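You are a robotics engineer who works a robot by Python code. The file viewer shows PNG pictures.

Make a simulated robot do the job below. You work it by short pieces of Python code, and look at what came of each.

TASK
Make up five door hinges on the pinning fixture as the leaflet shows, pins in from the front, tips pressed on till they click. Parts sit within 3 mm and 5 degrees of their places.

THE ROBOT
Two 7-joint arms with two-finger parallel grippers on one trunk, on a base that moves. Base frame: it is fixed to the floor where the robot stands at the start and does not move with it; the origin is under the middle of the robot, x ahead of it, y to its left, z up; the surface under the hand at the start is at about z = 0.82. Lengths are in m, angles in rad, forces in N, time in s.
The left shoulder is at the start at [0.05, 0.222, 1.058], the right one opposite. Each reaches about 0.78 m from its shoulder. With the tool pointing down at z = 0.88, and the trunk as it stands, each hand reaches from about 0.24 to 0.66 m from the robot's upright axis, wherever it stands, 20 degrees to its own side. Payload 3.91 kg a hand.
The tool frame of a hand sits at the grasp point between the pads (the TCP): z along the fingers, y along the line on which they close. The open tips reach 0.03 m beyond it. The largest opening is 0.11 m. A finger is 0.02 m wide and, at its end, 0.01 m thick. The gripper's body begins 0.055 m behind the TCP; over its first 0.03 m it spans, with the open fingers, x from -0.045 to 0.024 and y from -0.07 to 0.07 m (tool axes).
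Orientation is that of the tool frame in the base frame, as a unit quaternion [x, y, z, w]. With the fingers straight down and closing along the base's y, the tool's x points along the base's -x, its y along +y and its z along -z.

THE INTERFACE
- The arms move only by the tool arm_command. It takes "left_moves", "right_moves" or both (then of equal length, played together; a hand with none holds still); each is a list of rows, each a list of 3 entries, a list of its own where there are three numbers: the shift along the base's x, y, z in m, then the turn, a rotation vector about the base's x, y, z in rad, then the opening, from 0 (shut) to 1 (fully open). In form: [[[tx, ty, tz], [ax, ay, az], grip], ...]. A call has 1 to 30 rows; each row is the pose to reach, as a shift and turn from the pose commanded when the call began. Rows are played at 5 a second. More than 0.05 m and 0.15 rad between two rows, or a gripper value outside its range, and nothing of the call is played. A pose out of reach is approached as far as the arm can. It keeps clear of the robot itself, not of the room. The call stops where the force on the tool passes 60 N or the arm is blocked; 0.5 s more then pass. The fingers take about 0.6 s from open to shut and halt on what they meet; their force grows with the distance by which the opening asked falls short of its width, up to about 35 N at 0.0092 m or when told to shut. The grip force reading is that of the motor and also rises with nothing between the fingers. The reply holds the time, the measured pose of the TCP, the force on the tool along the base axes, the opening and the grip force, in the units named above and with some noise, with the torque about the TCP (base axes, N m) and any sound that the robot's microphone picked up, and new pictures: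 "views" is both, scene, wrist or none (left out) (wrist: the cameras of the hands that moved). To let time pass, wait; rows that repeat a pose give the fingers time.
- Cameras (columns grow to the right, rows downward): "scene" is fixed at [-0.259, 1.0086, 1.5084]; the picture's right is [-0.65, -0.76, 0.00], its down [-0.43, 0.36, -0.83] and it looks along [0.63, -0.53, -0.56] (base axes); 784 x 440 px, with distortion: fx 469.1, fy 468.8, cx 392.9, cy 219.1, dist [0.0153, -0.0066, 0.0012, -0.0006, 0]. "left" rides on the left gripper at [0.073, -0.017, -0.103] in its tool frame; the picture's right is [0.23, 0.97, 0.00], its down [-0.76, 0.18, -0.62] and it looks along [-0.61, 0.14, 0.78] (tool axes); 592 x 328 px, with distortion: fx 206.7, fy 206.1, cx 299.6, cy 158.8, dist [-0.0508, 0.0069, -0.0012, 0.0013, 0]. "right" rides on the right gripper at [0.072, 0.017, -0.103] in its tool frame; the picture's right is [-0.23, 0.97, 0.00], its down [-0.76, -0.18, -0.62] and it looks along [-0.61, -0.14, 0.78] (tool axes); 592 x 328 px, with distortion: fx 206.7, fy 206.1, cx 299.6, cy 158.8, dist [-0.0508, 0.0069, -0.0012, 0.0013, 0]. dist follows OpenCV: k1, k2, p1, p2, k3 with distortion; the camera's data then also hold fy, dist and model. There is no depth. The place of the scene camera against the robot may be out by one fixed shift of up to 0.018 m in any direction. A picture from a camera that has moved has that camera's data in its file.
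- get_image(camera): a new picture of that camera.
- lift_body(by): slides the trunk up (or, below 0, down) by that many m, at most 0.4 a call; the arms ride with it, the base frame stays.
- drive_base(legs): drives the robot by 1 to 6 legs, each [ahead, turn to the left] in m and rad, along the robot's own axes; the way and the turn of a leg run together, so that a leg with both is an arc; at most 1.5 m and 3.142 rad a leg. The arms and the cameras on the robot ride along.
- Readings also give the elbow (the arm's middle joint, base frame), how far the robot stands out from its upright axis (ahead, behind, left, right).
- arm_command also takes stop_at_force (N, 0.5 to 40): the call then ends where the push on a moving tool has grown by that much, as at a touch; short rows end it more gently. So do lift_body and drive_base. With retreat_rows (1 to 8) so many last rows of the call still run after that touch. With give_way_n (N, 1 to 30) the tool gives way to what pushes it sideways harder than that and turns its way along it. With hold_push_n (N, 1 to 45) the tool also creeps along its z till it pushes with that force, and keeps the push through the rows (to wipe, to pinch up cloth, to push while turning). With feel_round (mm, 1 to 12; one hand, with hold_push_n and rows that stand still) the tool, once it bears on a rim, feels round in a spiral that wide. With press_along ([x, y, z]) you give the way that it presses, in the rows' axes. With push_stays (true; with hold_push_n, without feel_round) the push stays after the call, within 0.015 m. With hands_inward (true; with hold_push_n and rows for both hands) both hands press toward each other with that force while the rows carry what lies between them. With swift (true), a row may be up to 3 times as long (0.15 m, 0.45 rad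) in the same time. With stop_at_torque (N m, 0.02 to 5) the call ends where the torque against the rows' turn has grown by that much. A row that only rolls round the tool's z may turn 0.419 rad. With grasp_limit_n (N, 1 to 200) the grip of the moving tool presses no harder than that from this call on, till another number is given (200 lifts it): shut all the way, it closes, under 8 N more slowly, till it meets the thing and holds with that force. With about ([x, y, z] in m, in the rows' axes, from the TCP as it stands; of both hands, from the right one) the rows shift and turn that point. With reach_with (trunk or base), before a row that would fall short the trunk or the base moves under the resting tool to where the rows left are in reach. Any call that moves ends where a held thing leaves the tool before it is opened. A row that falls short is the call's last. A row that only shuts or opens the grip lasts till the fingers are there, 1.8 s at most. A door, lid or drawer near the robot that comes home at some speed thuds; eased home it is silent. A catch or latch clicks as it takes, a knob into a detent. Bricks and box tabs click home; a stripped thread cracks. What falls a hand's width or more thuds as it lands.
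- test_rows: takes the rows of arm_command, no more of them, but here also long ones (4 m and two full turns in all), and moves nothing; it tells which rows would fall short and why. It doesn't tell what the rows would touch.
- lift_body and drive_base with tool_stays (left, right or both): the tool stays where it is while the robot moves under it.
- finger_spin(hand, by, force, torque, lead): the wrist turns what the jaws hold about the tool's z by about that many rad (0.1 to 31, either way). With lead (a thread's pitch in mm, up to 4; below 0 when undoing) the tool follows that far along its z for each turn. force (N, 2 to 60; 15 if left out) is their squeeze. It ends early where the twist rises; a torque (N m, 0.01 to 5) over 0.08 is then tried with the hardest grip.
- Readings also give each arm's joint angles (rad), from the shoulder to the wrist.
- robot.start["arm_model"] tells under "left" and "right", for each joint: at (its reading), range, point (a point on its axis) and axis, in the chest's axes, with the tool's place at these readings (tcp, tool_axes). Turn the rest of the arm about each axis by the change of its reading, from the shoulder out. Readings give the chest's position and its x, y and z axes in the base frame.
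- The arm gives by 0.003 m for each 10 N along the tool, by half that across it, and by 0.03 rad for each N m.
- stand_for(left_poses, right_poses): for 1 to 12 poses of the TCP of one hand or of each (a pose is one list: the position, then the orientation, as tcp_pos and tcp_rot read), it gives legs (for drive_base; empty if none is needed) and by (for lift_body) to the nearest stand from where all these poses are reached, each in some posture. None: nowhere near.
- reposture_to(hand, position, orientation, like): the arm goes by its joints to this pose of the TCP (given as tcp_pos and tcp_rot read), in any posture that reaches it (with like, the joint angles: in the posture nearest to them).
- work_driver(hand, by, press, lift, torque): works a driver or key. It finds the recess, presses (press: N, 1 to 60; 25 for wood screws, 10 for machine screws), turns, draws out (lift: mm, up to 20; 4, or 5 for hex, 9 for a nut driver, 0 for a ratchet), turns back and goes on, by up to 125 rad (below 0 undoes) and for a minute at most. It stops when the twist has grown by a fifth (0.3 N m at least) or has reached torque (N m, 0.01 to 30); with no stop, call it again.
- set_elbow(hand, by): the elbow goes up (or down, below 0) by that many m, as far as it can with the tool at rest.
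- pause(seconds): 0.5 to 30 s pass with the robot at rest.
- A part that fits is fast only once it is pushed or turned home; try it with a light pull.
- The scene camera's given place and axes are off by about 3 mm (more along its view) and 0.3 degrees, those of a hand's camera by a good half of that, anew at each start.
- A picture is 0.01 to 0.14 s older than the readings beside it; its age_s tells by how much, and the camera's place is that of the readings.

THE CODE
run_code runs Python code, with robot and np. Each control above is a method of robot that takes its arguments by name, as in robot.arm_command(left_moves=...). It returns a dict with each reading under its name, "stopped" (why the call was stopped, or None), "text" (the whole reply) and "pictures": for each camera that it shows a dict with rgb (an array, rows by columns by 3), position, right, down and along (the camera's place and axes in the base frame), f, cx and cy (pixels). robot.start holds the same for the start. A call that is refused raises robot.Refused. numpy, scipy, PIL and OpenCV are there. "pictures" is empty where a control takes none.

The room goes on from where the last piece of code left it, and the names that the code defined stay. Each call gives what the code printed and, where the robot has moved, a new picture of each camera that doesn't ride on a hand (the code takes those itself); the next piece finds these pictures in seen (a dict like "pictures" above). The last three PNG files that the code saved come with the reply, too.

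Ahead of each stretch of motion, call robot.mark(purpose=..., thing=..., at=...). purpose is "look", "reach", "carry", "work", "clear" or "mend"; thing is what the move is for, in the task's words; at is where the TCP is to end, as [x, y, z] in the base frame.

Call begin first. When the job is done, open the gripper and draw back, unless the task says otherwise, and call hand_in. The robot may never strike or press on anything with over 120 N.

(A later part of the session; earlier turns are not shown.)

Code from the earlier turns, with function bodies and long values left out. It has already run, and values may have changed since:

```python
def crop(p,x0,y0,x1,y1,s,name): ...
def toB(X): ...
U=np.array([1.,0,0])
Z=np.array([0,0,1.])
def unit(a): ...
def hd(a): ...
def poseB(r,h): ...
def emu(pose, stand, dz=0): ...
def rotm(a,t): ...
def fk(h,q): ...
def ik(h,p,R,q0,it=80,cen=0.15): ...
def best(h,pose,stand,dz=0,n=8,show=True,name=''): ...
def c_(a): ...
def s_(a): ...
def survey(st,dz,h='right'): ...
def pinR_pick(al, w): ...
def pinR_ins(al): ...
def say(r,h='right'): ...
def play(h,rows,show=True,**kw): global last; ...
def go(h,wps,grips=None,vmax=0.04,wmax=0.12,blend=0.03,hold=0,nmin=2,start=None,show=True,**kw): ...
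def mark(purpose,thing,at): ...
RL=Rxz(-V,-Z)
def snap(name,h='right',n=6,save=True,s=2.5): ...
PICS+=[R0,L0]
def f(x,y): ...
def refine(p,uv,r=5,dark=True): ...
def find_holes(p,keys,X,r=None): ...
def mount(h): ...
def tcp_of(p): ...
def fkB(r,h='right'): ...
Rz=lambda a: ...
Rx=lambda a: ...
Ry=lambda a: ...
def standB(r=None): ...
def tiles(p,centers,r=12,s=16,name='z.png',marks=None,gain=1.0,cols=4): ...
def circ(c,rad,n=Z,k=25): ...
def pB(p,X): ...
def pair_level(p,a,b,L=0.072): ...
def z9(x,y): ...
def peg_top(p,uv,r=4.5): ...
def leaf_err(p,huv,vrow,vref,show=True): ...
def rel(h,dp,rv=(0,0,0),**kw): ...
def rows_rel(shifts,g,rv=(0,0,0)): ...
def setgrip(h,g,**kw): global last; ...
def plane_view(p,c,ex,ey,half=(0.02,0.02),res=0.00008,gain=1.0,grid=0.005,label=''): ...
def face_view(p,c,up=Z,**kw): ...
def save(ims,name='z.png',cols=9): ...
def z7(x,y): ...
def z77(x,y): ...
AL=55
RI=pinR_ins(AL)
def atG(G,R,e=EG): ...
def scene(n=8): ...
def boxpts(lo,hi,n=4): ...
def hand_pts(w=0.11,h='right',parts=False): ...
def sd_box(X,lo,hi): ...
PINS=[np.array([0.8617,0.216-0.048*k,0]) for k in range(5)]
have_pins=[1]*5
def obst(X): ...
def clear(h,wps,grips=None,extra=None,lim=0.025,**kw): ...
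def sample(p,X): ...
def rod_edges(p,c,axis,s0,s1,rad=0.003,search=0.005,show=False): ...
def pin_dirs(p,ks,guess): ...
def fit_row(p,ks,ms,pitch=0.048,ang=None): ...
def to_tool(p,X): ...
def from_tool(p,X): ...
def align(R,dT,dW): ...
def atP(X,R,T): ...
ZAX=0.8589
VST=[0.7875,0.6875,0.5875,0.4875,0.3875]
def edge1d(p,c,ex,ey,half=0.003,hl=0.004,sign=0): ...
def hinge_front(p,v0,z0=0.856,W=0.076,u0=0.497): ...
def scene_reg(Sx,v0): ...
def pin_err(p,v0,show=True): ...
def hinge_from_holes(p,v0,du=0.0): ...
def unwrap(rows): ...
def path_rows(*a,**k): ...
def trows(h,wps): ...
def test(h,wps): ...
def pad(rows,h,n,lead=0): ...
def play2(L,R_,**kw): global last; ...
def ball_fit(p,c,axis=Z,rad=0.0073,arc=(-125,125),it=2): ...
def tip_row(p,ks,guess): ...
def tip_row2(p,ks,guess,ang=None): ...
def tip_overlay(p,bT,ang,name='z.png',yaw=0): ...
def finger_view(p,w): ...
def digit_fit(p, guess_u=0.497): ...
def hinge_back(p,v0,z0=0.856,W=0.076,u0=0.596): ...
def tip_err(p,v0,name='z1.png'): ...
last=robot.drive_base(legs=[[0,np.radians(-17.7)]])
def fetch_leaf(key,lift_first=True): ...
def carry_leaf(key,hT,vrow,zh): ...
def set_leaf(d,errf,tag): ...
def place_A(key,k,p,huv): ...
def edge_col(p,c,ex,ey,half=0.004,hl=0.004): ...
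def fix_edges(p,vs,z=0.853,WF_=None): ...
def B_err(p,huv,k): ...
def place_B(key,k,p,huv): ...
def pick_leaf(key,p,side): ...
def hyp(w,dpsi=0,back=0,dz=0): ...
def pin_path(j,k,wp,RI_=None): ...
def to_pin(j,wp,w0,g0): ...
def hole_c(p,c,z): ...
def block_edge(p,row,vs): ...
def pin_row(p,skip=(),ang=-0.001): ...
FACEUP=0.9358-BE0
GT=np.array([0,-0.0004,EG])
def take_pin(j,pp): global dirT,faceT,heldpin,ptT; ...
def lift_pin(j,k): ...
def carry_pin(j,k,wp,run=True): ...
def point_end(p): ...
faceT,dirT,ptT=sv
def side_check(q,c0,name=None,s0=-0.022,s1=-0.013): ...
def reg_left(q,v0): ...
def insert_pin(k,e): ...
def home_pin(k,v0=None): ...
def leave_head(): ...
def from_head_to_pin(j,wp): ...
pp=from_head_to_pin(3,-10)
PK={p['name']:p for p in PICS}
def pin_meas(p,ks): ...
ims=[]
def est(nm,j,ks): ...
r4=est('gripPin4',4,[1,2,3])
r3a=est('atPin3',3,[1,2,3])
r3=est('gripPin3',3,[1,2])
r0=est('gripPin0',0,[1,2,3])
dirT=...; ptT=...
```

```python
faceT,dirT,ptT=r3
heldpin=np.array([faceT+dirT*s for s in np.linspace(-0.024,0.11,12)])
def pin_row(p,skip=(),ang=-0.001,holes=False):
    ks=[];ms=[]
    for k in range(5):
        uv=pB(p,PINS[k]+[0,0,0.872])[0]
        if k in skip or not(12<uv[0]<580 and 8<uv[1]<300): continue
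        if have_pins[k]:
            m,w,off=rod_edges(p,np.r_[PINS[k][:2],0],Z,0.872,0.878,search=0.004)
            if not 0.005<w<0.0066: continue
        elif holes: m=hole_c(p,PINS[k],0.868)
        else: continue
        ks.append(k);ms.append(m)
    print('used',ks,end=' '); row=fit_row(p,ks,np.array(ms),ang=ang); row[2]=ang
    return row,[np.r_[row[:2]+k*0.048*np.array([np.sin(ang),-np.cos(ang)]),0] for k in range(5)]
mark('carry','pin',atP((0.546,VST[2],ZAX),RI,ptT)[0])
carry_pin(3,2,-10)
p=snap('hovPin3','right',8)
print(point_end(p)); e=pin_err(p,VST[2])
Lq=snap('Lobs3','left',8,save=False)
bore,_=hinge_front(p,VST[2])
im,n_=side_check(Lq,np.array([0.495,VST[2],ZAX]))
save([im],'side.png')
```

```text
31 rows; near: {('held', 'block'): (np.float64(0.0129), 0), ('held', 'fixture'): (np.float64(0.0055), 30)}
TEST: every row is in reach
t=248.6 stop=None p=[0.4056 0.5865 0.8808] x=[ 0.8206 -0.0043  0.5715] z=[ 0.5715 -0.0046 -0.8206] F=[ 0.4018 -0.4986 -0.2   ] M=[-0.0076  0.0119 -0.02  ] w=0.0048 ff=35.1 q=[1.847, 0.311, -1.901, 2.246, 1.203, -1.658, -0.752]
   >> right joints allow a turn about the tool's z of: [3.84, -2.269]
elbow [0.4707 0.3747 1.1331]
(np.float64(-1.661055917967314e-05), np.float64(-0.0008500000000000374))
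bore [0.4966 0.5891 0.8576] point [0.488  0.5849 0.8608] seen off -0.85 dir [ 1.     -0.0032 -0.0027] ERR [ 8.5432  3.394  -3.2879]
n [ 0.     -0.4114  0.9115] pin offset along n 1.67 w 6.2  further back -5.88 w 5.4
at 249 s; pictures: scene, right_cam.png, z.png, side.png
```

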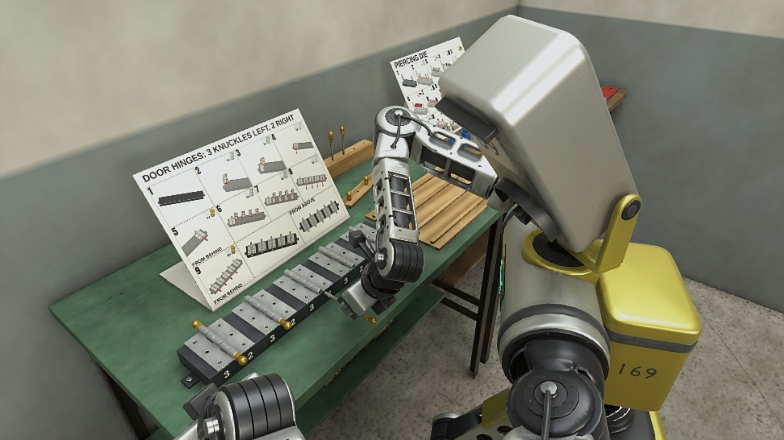

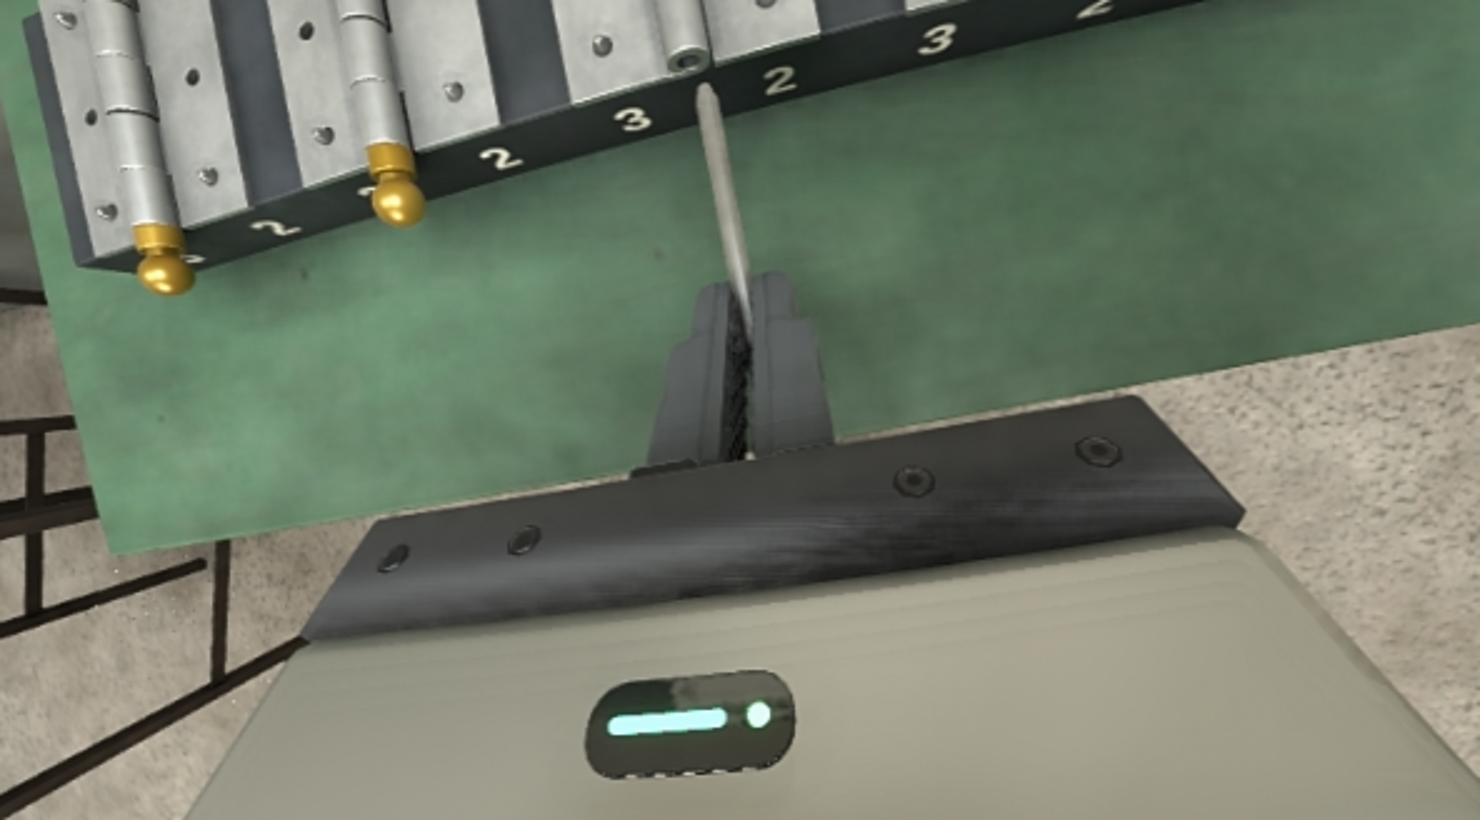

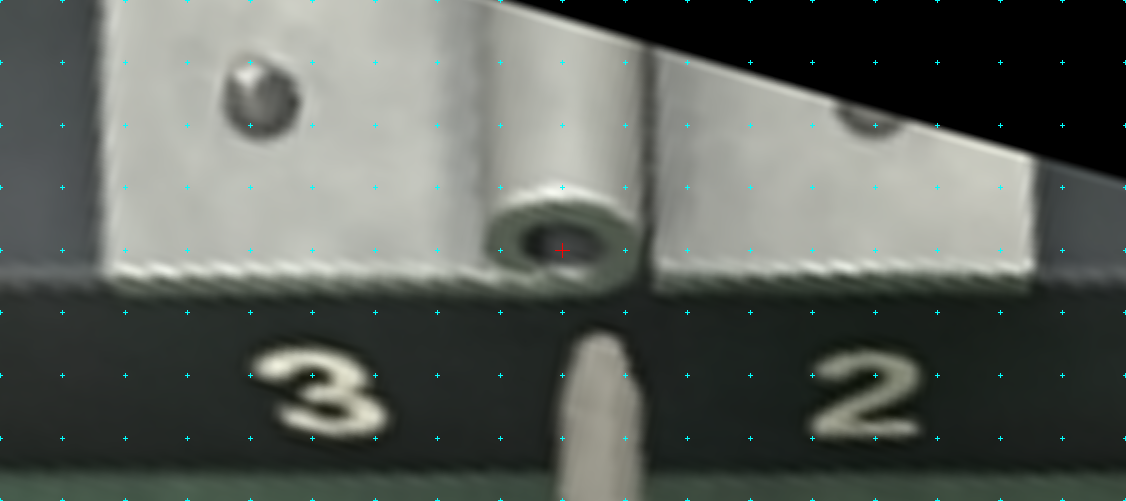

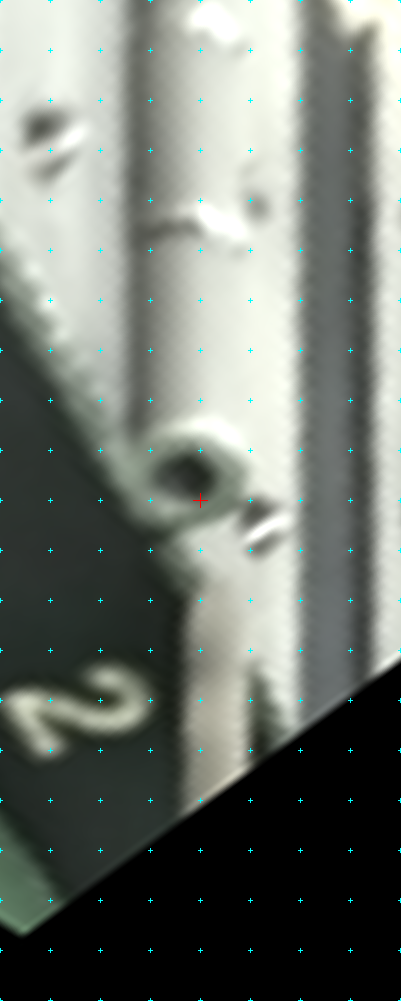

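```python
e=np.array([0.0083,0.0032,-0.0025])
insert_pin(2,e)
p=snap('inPin3','right',4)
```

```text
t=251.7 stop=None p=[0.465  0.59   0.8777] x=[ 0.8206 -0.0043  0.5715] z=[ 0.5715 -0.0046 -0.8206] F=[-0.3777 -2.1696  0.4   ] M=[-0.0065 -0.0293 -0.07  ] w=0.0048 ff=35.4 q=[1.845, 0.41, -1.943, 2.122, 1.141, -1.56, -0.948]
   >> right joints allow a turn about the tool's z of: [4.189, -2.094]
at 252 s; pictures: scene, right_cam.png
```

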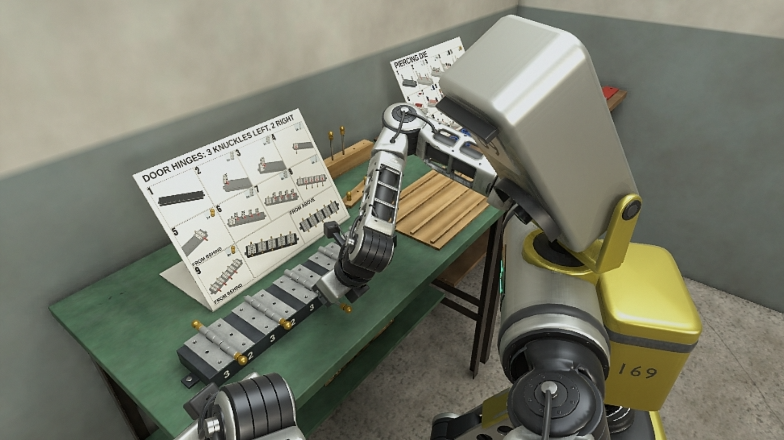

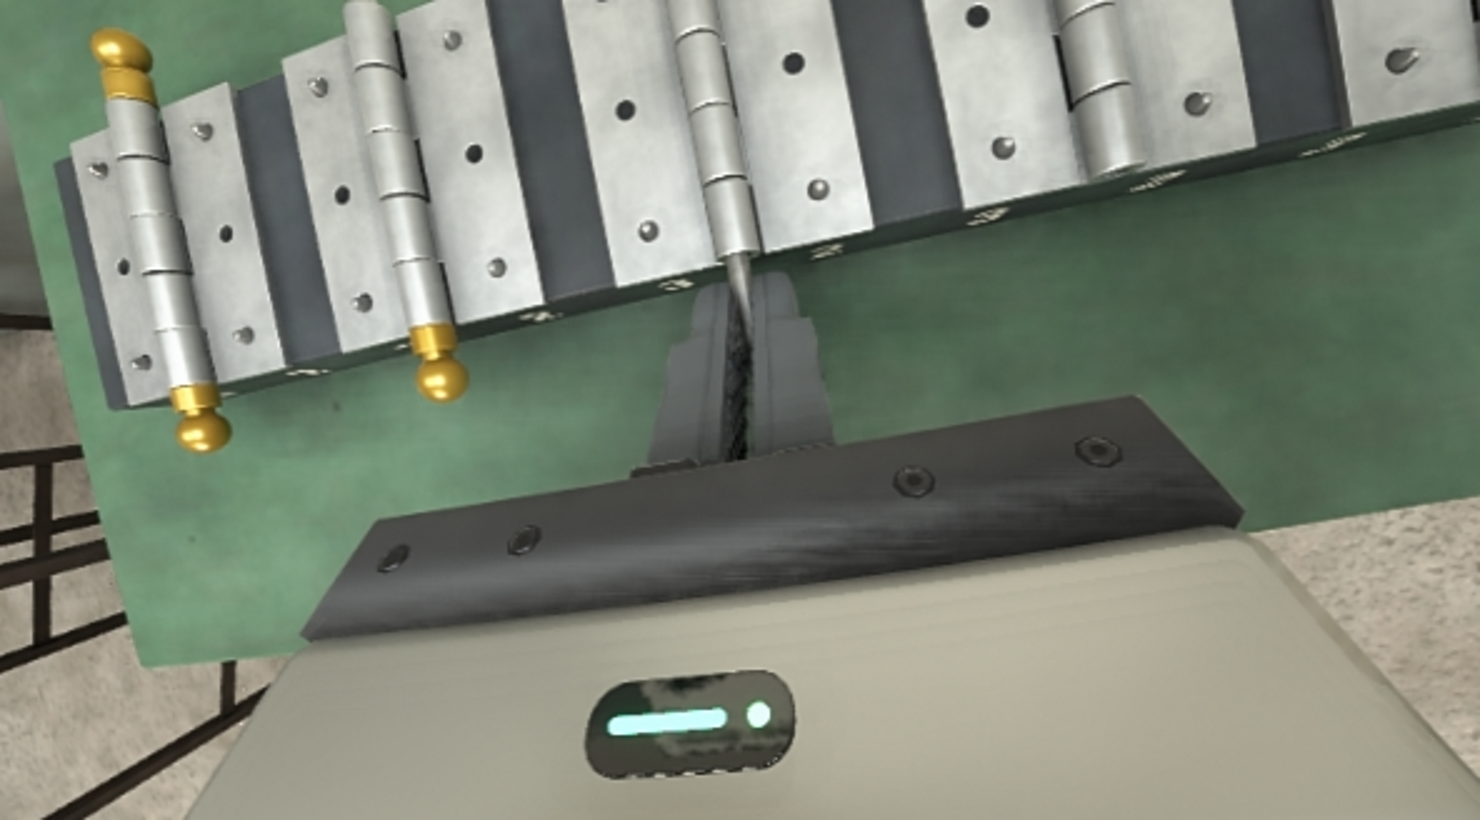

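```python
home_pin(2)
```

```text
G-bore [-77.2421   0.6717  -1.3476] ball-bore [-76.749    0.2854  -1.0377] 6.95 0.12
t=257.8 stop=None p=[0.4674 0.5896 0.8784] x=[0.8228 0.0026 0.5684] z=[ 0.5684  0.0001 -0.8228] F=[-4.869  -1.1758  0.4   ] M=[-0.011   0.1356 -0.01  ] w=0.0128 ff=34.4 q=[1.848, 0.422, -1.946, 2.117, 1.14, -1.546, -0.97]
   >> right joints allow a turn about the tool's z of: [4.189, -2.094]
at 258 s; pictures: scene, head.png, home.png
```

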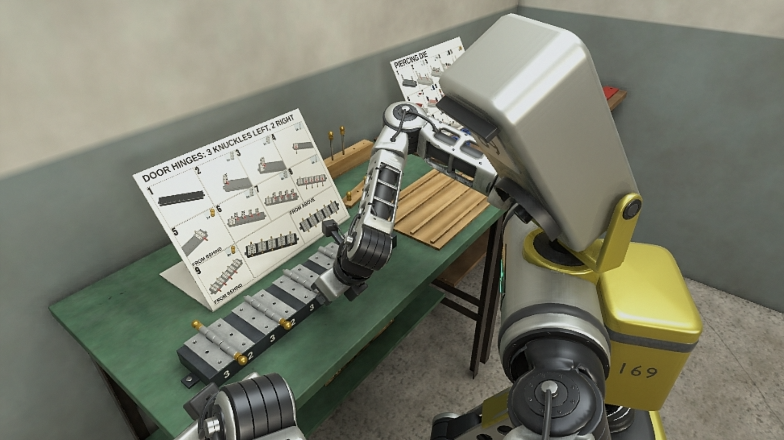

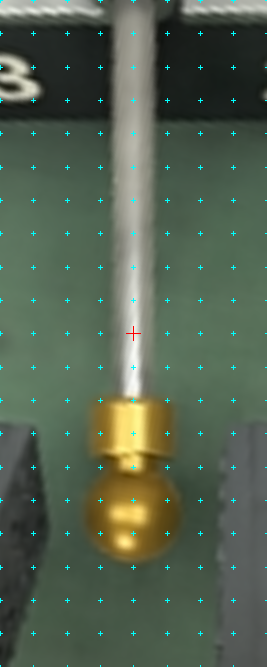

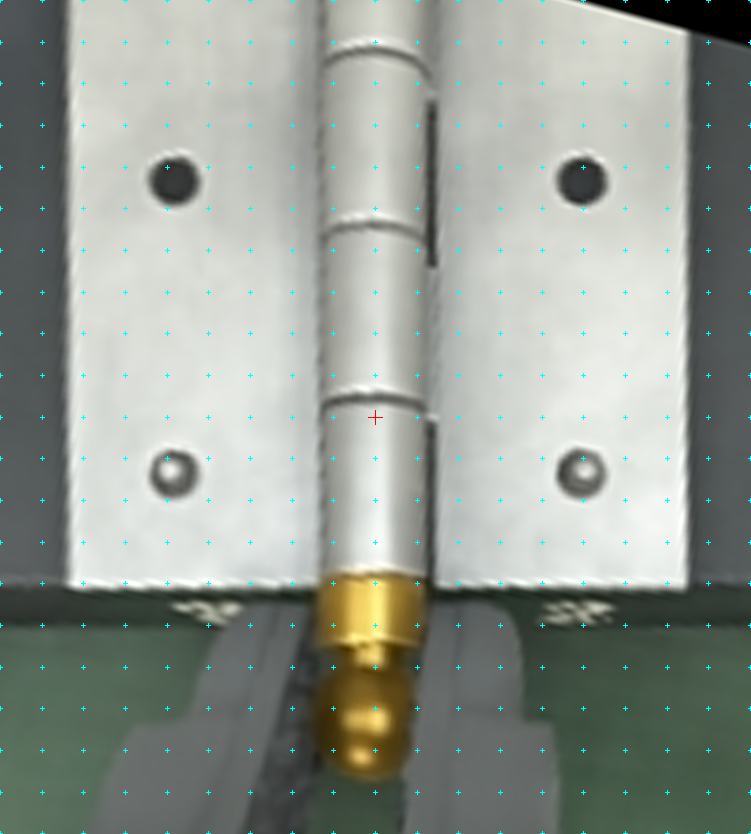

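```python
print(standB(), np.degrees(standB()[2]))
def T(h,w):
    t=robot.test_rows(**{h+'_moves':trows(h,w)})['text']; return t[:230]
def ins_path(k): return [((0.52,0.40,0.985),Rz(-10)@RL),atP((0.47,VST[k]-0.01,0.895),RI,ptT),atP((0.4885,VST[k],ZAX),RI,ptT),atP((0.55,VST[k],ZAX),RI,ptT)]
def pick_path(j,wp):
    pn=np.r_[PINS[j][:2],0.895]; RP_=pinR_pick(AL,wp)
    return [((0.52,0.40,0.985),Rz(-10)@RL),((0.66,max(PINS[j][1],0.1)+0.05,0.955),Rz(20)@pinR_pick(40,wp)),atG(pn-0.03*hd(wp),RP_),atG(pn,RP_),atG(pn+[0,0,0.056],RP_)]
for dpsi,back in ((-12,0),(-15,0),(-18,0),(-15,0.05),(-15,0.1),(-25,0),(-25,0.05)):
    print('---',dpsi,back)
    print(' ins3',T('right',hyp(ins_path(3),dpsi,back)))
    print(' ins4',T('right',hyp(ins_path(4),dpsi,back)))
    for wp in (-5,-13): print(' pick1',wp,T('right',hyp(pick_path(1,wp),dpsi,back)))
```

```text
[ 0.0423  0.4991 25.6813] 1471.4320288267813
--- -12 0
 ins3 every row is in reach
 ins4 right hand would fall short: row 2, 3, 4 (row 2: joint 4 at its end (1 is at the shoulder); short by 0.036 m and 0.419 rad; another posture of the arm reaches the last pose; with reach_with the robot looks for a place from which t
 pick1 -5 every row is in reach
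 pick1 -13 every row is in reach
--- -15 0
 ins3 every row is in reach
 ins4 right hand would fall short: row 2, 3 (row 2: joint 4 at its end (1 is at the shoulder); short by 0.03 m and 0.349 rad; another posture of the arm reaches the last pose; with reach_with the robot looks for a place from which the r
 pick1 -5 every row is in reach
 pick1 -13 every row is in reach
--- -18 0
 ins3 every row is in reach
 ins4 right hand would fall short: row 2, 3 (row 2: joint 4 at its end (1 is at the shoulder); short by 0.023 m and 0.262 rad; another posture of the arm reaches the last pose; with reach_with the robot looks for a place from which the 
 pick1 -5 every row is in reach
 pick1 -13 every row is in reach
--- -15 0.05
 ins3 every row is in reach
 ins4 every row is in reach
 pick1 -5 right hand would fall short: row 4, 5 (row 4: the arm is stretched; short by 0.025 m and 0.0 rad; no clear posture reaches the last pose from here; it does with the base 0.1 m ahead and 0.0 to the left; with reach_with the robot l
 pick1 -13 right hand would fall short: row 4, 5 (row 4: the arm is stretched; short by 0.027 m and 0.0 rad; no clear posture reaches the last pose from here; it does with the base 0.1 m ahead and 0.0 to the left; with reach_with the robot l
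--- -15 0.1
 ins3 every row is in reach
 ins4 every row is in reach
 pick1 -5 right hand would fall short: row 3, 4, 5 (row 3: the arm is stretched; short by 0.048 m and 0.157 rad; no clear posture reaches the last pose from here; it does with the base 0.2 m ahead and 0.0 to the left; with reach_with the ro
 pick1 -13 right hand would fall short: row 3, 4, 5 (row 3: the arm is stretched; short by 0.046 m and 0.14 rad; no clear posture reaches the last pose from here; it does with the base 0.2 m ahead and 0.0 to the left; with reach_with the rob
--- -25 0
 ins3 every row is in reach
 ins4 right hand would fall short: row 2 (row 2: joint 4 at its end (1 is at the shoulder); short by 0.007 m and 0.07 rad; another posture of the arm reaches the last pose; with reach_with the robot looks for a place from which the rows
 pick1 -5 right hand would fall short: row 4, 5 (row 4: the arm is stretched; short by 0.019 m and 0.0 rad; no clear posture reaches the last pose from here; it does with the base 0.1 m ahead and 0.0 to the left; with reach_with the robot l
 pick1 -13 right hand would fall short: row 4, 5 (row 4: the arm is stretched; short by 0.02 m and 0.0 rad; no clear posture reaches the last pose from here; it does with the base 0.1 m ahead and 0.0 to the left; with reach_with the robot lo
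--- -25 0.05
 ins3 every row is in reach
 ins4 every row is in reach
 pick1 -5 right hand would fall short: row 3, 4, 5 (row 3: the arm is stretched; short by 0.04 m and 0.105 rad; no clear posture reaches the last pose from here; it does with the base 0.2 m ahead and 0.0 to the left; with reach_with the rob
 pick1 -13 right hand would fall short: row 3, 4, 5 (row 3: the arm is stretched; short by 0.039 m and 0.105 rad; no clear posture reaches the last pose from here; it does with the base 0.2 m ahead and 0.0 to the left; with reach_with the ro
at 258 s; pictures: scene
```

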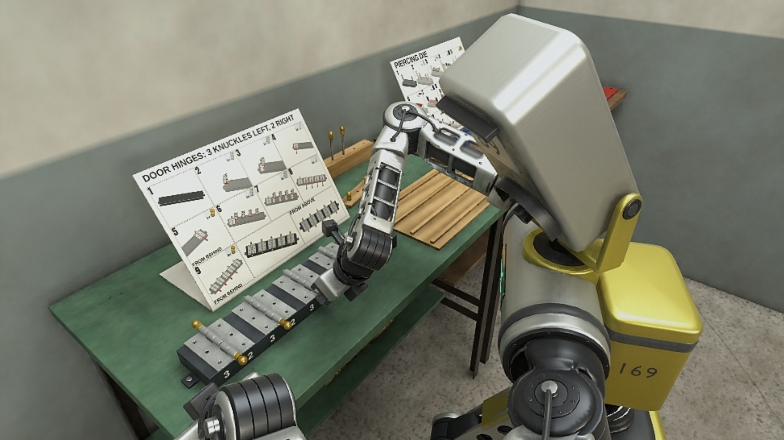

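```python
for dpsi in (-11,-13,-14,-15,-16):
    print('---',dpsi)
    print(' ins3',T('right',hyp(ins_path(3),dpsi,0)))
    for wp in (-5,-10,-15): print(' pick2',wp,T('right',hyp(pick_path(2,wp),dpsi,0))[:110])
```

```text
--- -11
 ins3 every row is in reach
 pick2 -5 every row is in reach
 pick2 -10 every row is in reach
 pick2 -15 every row is in reach
--- -13
 ins3 every row is in reach
 pick2 -5 every row is in reach
 pick2 -10 every row is in reach
 pick2 -15 every row is in reach
--- -14
 ins3 every row is in reach
 pick2 -5 every row is in reach
 pick2 -10 every row is in reach
 pick2 -15 every row is in reach
--- -15
 ins3 every row is in reach
 pick2 -5 every row is in reach
 pick2 -10 every row is in reach
 pick2 -15 every row is in reach
--- -16
 ins3 every row is in reach
 pick2 -5 every row is in reach
 pick2 -10 every row is in reach
 pick2 -15 every row is in reach
at 258 s; pictures: scene
```

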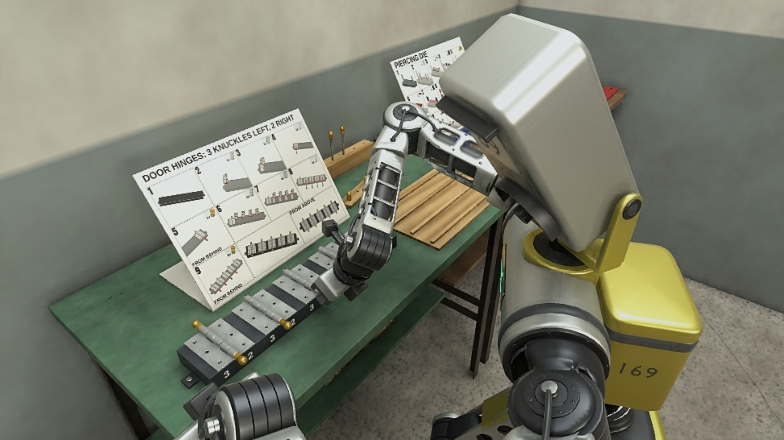

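```python
def take_pin(j,pp,PPfn=None):
    global faceT,dirT,ptT,heldpin
    PPfn=PPfn or pin_row
    row,PP=PPfn(pp); vs=[PP[j][1]+dv for dv in (0.024,0.07) ] if j>1 else [PP[j][1]-0.024,PP[j][1]+0.03]
    be=block_edge(pp,row,vs); G=from_tool(pp,GT)
    d=np.r_[PP[j][:2],be+FACEUP-0.0412]-G; print('block',be,'shift',d*1000); assert 0.02<d[0]<0.04 and abs(d[2])<0.006
    r=rel('right',d,vmax=0.016,stop_at_force=6,show=False); assert not r['stopped']
    p2=snap('atPin%d'%j,'right',8,save=False); row,PP=PPfn(p2); tp,Rt=tcp_of(p2); be=block_edge(p2,row,vs)
    faceT=to_tool(p2,np.r_[PP[j][:2],be+FACEUP])+[0.0003,0,-0.0002]; faceT[1]=0.0003
    e=(np.r_[PP[j][:2],0]-from_tool(p2,GT))@Rt[:,1]; print('lateral',e*1000); assert abs(e)<0.004
    sh=Rt[:,1]*e*0.7 if abs(e)>0.0005 else np.zeros(3)
    play('right',rows_rel([sh],0.12)+rows_rel([sh]*3,0.0),grasp_limit_n=200); assert 0.003<last['right_width']<0.0065
    p3=snap('gripPin%d'%j,'right',8,save=False)
    dirT=tcp_of(p3)[1].T@(-Z); ptT=faceT+0.110*dirT; print('faceT',faceT,'dirT',dirT,'ptT',ptT)
    heldpin=np.array([faceT+dirT*s for s in np.linspace(-0.024,0.11,12)]); have_pins[j]=0
leave_head()
p0,R0_=poseB(last,'right')
w=[(p0+[-0.012,0,0.035],R0_),((0.475,0.57,0.955),Rz(3)@RL)]
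clear('right',w,[0.25]*2)
go('right',w,[0.25]*2,vmax=0.04,wmax=0.135)
mark('reach','pin',atG(np.r_[PINS[2][:2],0.895],pinR_pick(AL,-10))[0])
last=robot.drive_base(legs=[[0,np.radians(-14)]]); print(last['stopped'],standB()); say(last,'right'); say(last,'left')
wp=-10
pp=to_pin(2,wp,[((0.57,0.32,0.96),Rz(2)@pinR_pick(20,wp) if False else Rz(0)@RL),((0.68,0.17,0.955),Rz(20)@pinR_pick(40,wp))],[0.25]*2)
```

```text
17 rows; near: {('finger', 'fixture'): (np.float64(0.0095), 0)}
t=261.8 stop=None p=[0.4743 0.5697 0.9546] x=[ 0.0488 -0.9988  0.0004] z=[ 0.0028 -0.0002 -1.    ] F=[-0.3361 -0.1305 -1.    ] M=[ 0.0076 -0.0119  0.    ] w=0.0278 ff=0.1 q=[1.848, 0.634, -1.634, 1.824, 1.81, -1.613, 0.016]
   >> right joints allow a turn about the tool's z of: [3.316, -2.967]
None [ 0.0446  0.5043 11.3574]
t=263.2 stop=None p=[0.4779 0.464  0.9551] x=[-0.1911 -0.9816 -0.0014] z=[ 0.0017  0.0011 -1.    ] F=[ 0.3689 -0.1841  0.2   ] M=[ 0.    0.   -0.01] w=0.0278 ff=0.1 q=[1.848, 0.634, -1.634, 1.826, 1.81, -1.613, 0.012]
t=263.2 stop=None p=[0.4308 0.8453 0.9709] x=[-0.7527  0.1557 -0.6397] z=[ 0.6259 -0.1324 -0.7686] F=[-0.966   0.7259  0.5   ] M=[0.0119 0.0076 0.01  ] w=0.0308 ff=0.1 q=[1.225, 1.316, -0.974, 2.189, 1.353, -1.204, 0.469]
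21 rows; near: {('finger', 'block'): (np.float64(0.0134), 20), ('finger', 'pin2'): (np.float64(0.0125), 20)}
TEST: every row is in reach
t=267.8 stop=None p=[0.8157 0.1289 0.9086] x=[-0.5662  0.0983 -0.8184] z=[ 0.8053 -0.1457 -0.5747] F=[ 0.3586 -0.6939  0.    ] M=[ 0.0022  0.0098 -0.02  ] w=0.0278 ff=0.0 q=[1.529, 0.899, -1.663, 0.908, 1.063, -0.611, 0.705]
   >> right joints allow a turn about the tool's z of: [2.443, -3.84]
at 268 s; pictures: scene, right_cam.png
```

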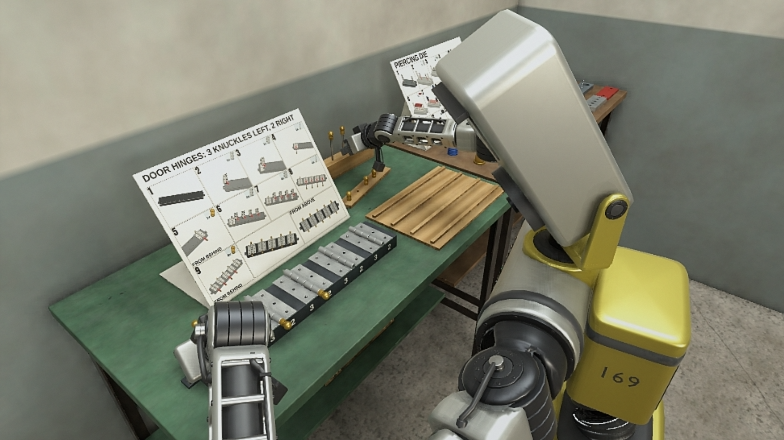

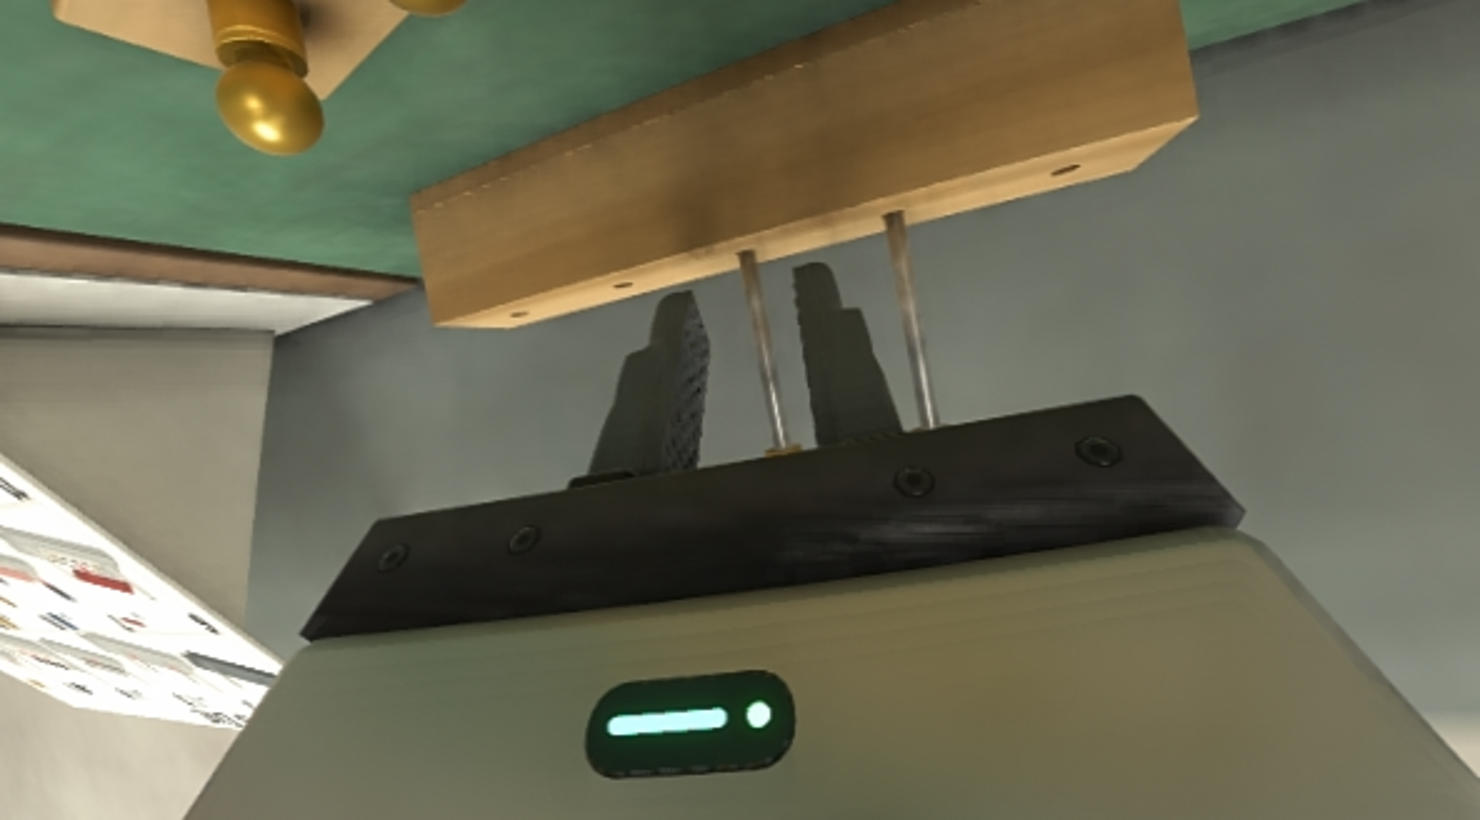

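```python
take_pin(2,pp)
lift_pin(2,3)
```

```text
used [1, 2] row [0.8627 0.2147 0.    ] res mm [-0. -0.  0.]
block 0.8686582405282588 shift [27.4678 -4.9622 -1.5645]
used [1, 2] row [0.8621 0.2152 0.    ] res mm [0. 0. 0.]
lateral 2.8023437638214914
t=270.4 stop=None p=[0.8439 0.1241 0.9077] x=[-0.5664  0.0974 -0.8183] z=[ 0.8049 -0.1475 -0.5747] F=[-0.4649 -1.6382  0.    ] M=[-0.0217 -0.0054 -0.02  ] w=0.0046 ff=34.9 q=[1.496, 0.74, -1.602, 0.592, 1.246, -0.564, 0.436]
   >> right joints allow a turn about the tool's z of: [2.618, -3.491]
faceT [-0.0335  0.0003 -0.0024] dirT [0.8178 0.0057 0.5754] ptT [0.0564 0.0009 0.0609]
t=272.1 stop=None p=[0.8434 0.1251 0.9622] x=[-0.5684  0.0988 -0.8168] z=[ 0.8038 -0.1454 -0.5769] F=[-0.2601 -0.2497 -1.1   ] M=[-0.0369  0.0184 -0.02  ] w=0.0046 ff=34.7 q=[1.593, 0.756, -1.566, 0.621, 1.243, -0.677, 0.391]
   >> right joints allow a turn about the tool's z of: [2.618, -3.316]
at 272 s; pictures: scene, pt.png
```

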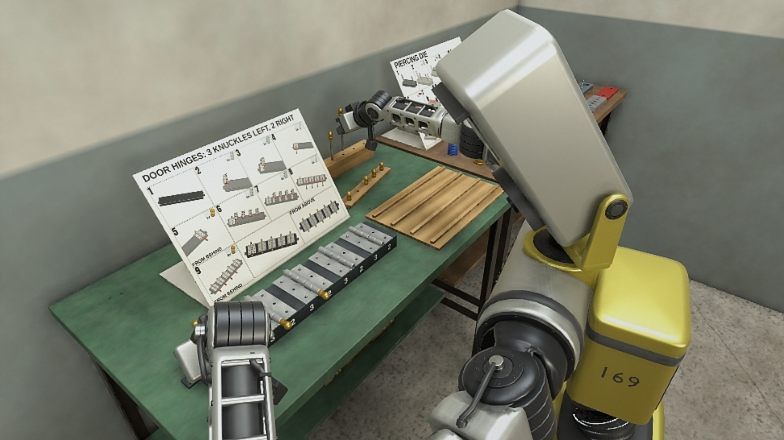

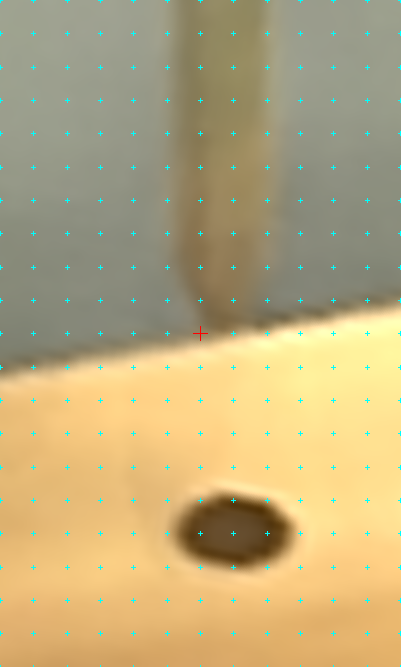

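```python
dirT=unit(np.array([dirT[0],-0.002,dirT[2]])); faceT[1]=0.0; ptT=faceT+0.11*dirT
def carry_pin(j,k,wp,run=True,dz=0.0):
    RIa=align(RI,dirT,U)
    w=[atG((0.70,max(PINS[j][1],0.10)+0.03,0.975),Rz(20)@pinR_pick(42,wp)),((0.53,0.5*(0.25+VST[k]),0.985),Rz(-10)@RL),atP((0.475,VST[k]-0.02,0.895),RIa,ptT),atP((0.4885,VST[k],ZAX+dz),RIa,ptT)]
    clear('right',w,extra=heldpin,vmax=0.045,wmax=0.135,lim=0.015); t=T('right',w+[atP((0.55,VST[k],ZAX),RIa,ptT)]); print(t)
    if run:
        assert 'every row' in t
        go('right',w,vmax=0.045,wmax=0.135); print('elbow',toB(last['right_elbow']))
carry_pin(2,3,-10)
p=snap('hovPin2','right',8)
print(point_end(p)); e=pin_err(p,VST[3])
Lq=snap('Lobs2','left',8,save=False)
im,n_=side_check(Lq,np.array([0.495,VST[3],ZAX]))
save([im],'side.png')
```

```text
31 rows; near: {('held', 'block'): (np.float64(0.0147), 0), ('held', 'fixture'): (np.float64(0.0055), 30)}
every row is in reach
t=279.2 stop=None p=[0.4082 0.4879 0.8781] x=[ 0.8205 -0.003   0.5717] z=[ 0.5717 -0.0021 -0.8205] F=[-0.0328  0.3145 -1.3   ] M=[-0.0098  0.0022  0.    ] w=0.0046 ff=35.3 q=[1.791, 0.429, -1.873, 2.381, 1.052, -1.628, -0.951]
   >> right joints allow a turn about the tool's z of: [4.189, -2.269]
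elbow [0.4285 0.2437 1.115 ]
(np.float64(0.0001719299681754847), np.float64(-0.000250000000000041))
bore [0.497  0.4869 0.8593] point [0.489  0.4853 0.8598] seen off -0.25 dir [ 1.     -0.0029 -0.0042] ERR [ 8.0308  1.3253 -0.5083]
n [ 0.     -0.3671  0.9302] pin offset along n -1.98 w 6.3  further back 4.65 w 5.2
at 279 s; pictures: scene, right_cam.png, z.png, side.png
```

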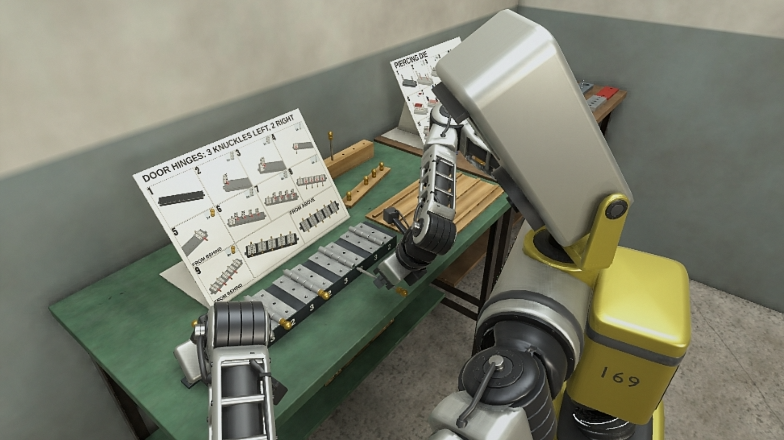

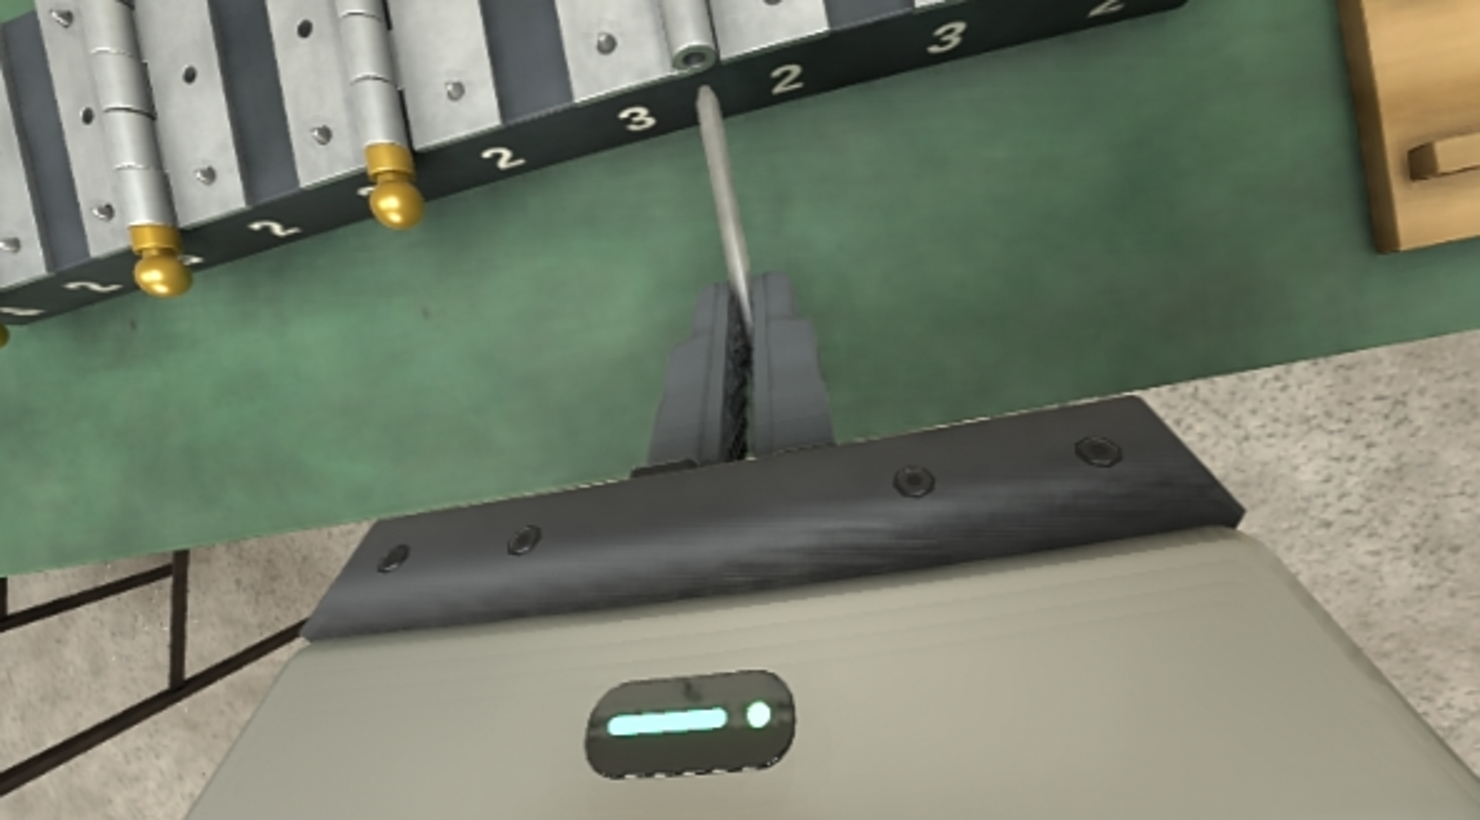

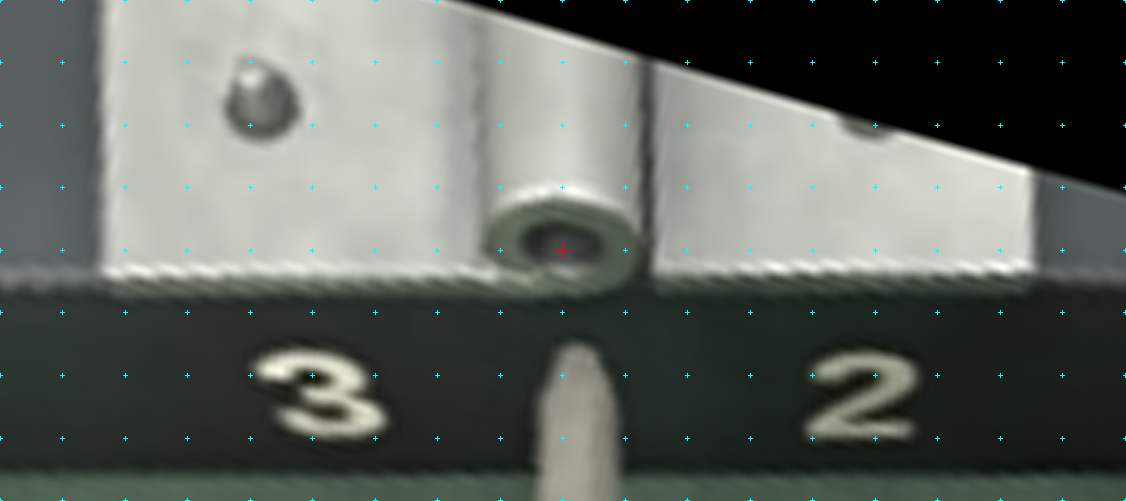

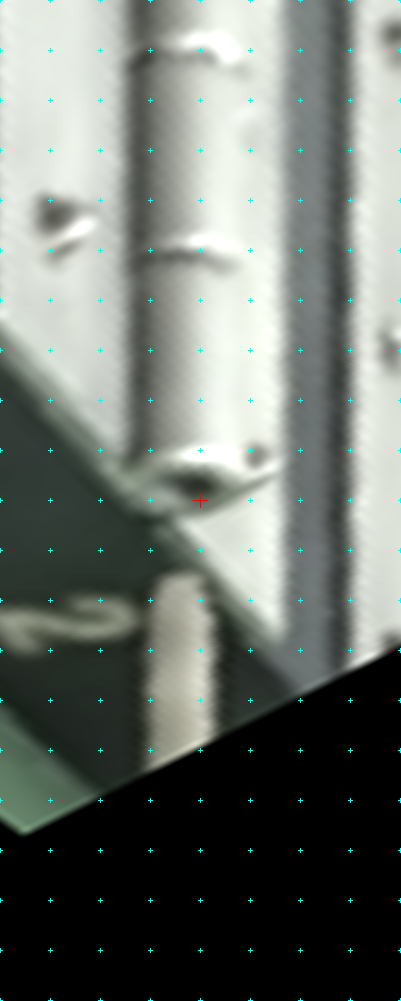

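```python
e=np.array([0.008,0.0012,0.0005])
insert_pin(3,e)
p=snap('inPin2','right',4,save=False)
assert np.linalg.norm(last['right_force'])<5 if 'right_force' in last else True
crop(p,150,0,450,200,3,'in.png')
```

```text
t=282.1 stop=None p=[0.4654 0.4894 0.8772] x=[ 0.8205 -0.003   0.5717] z=[ 0.5717 -0.0021 -0.8205] F=[0.1625 0.2713 0.5   ] M=[ 0.0066 -0.0629  0.07  ] w=0.0046 ff=35.7 q=[1.794, 0.511, -1.892, 2.224, 1.023, -1.508, -1.157]
   >> right joints allow a turn about the tool's z of: [4.538, -2.269]
at 282 s; pictures: scene, in.png
```

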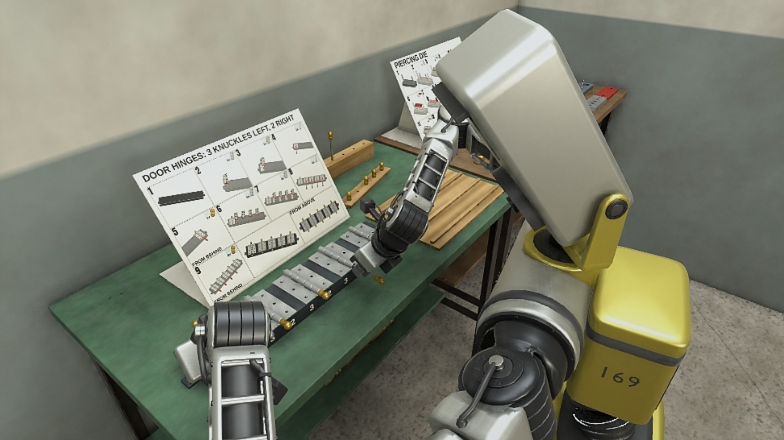

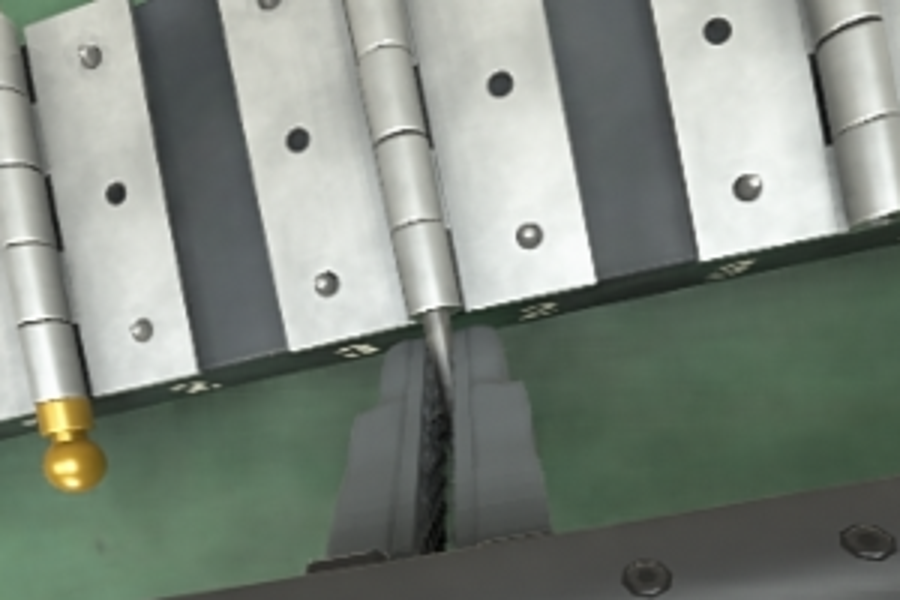

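```python
home_pin(3)
```

```text
G-bore [-75.6212  -1.2818   1.0933] ball-bore [-75.7283  -1.042   -1.1091] 6.89 0.08
t=288.7 stop=stopped in row 13 (right hand): the force on the tool changed by as much as was asked; the commanded pose now lies on the row's line, as far along as the tool got p=[0.4687 0.4893 0.8794] x=[ 0.8218 -0.0018  0.5698] z=[ 0.5697 -0.0057 -0.8218] F=[-2.9275 -1.1957  2.9   ] M=[-0.0239  0.077  -0.02  ] w=0.0128 ff=34.8 q=[1.799, 0.511, -1.894, 2.213, 1.033, -1.501, -1.169]
   >> right joints allow a turn about the tool's z of: [4.538, -2.094]
   >> stopped in row 13 (right hand): the force on the tool changed by as much as was asked; the commanded pose now lies on the row's line, as far along as the tool got
at 289 s; pictures: scene, head.png, home.png
```

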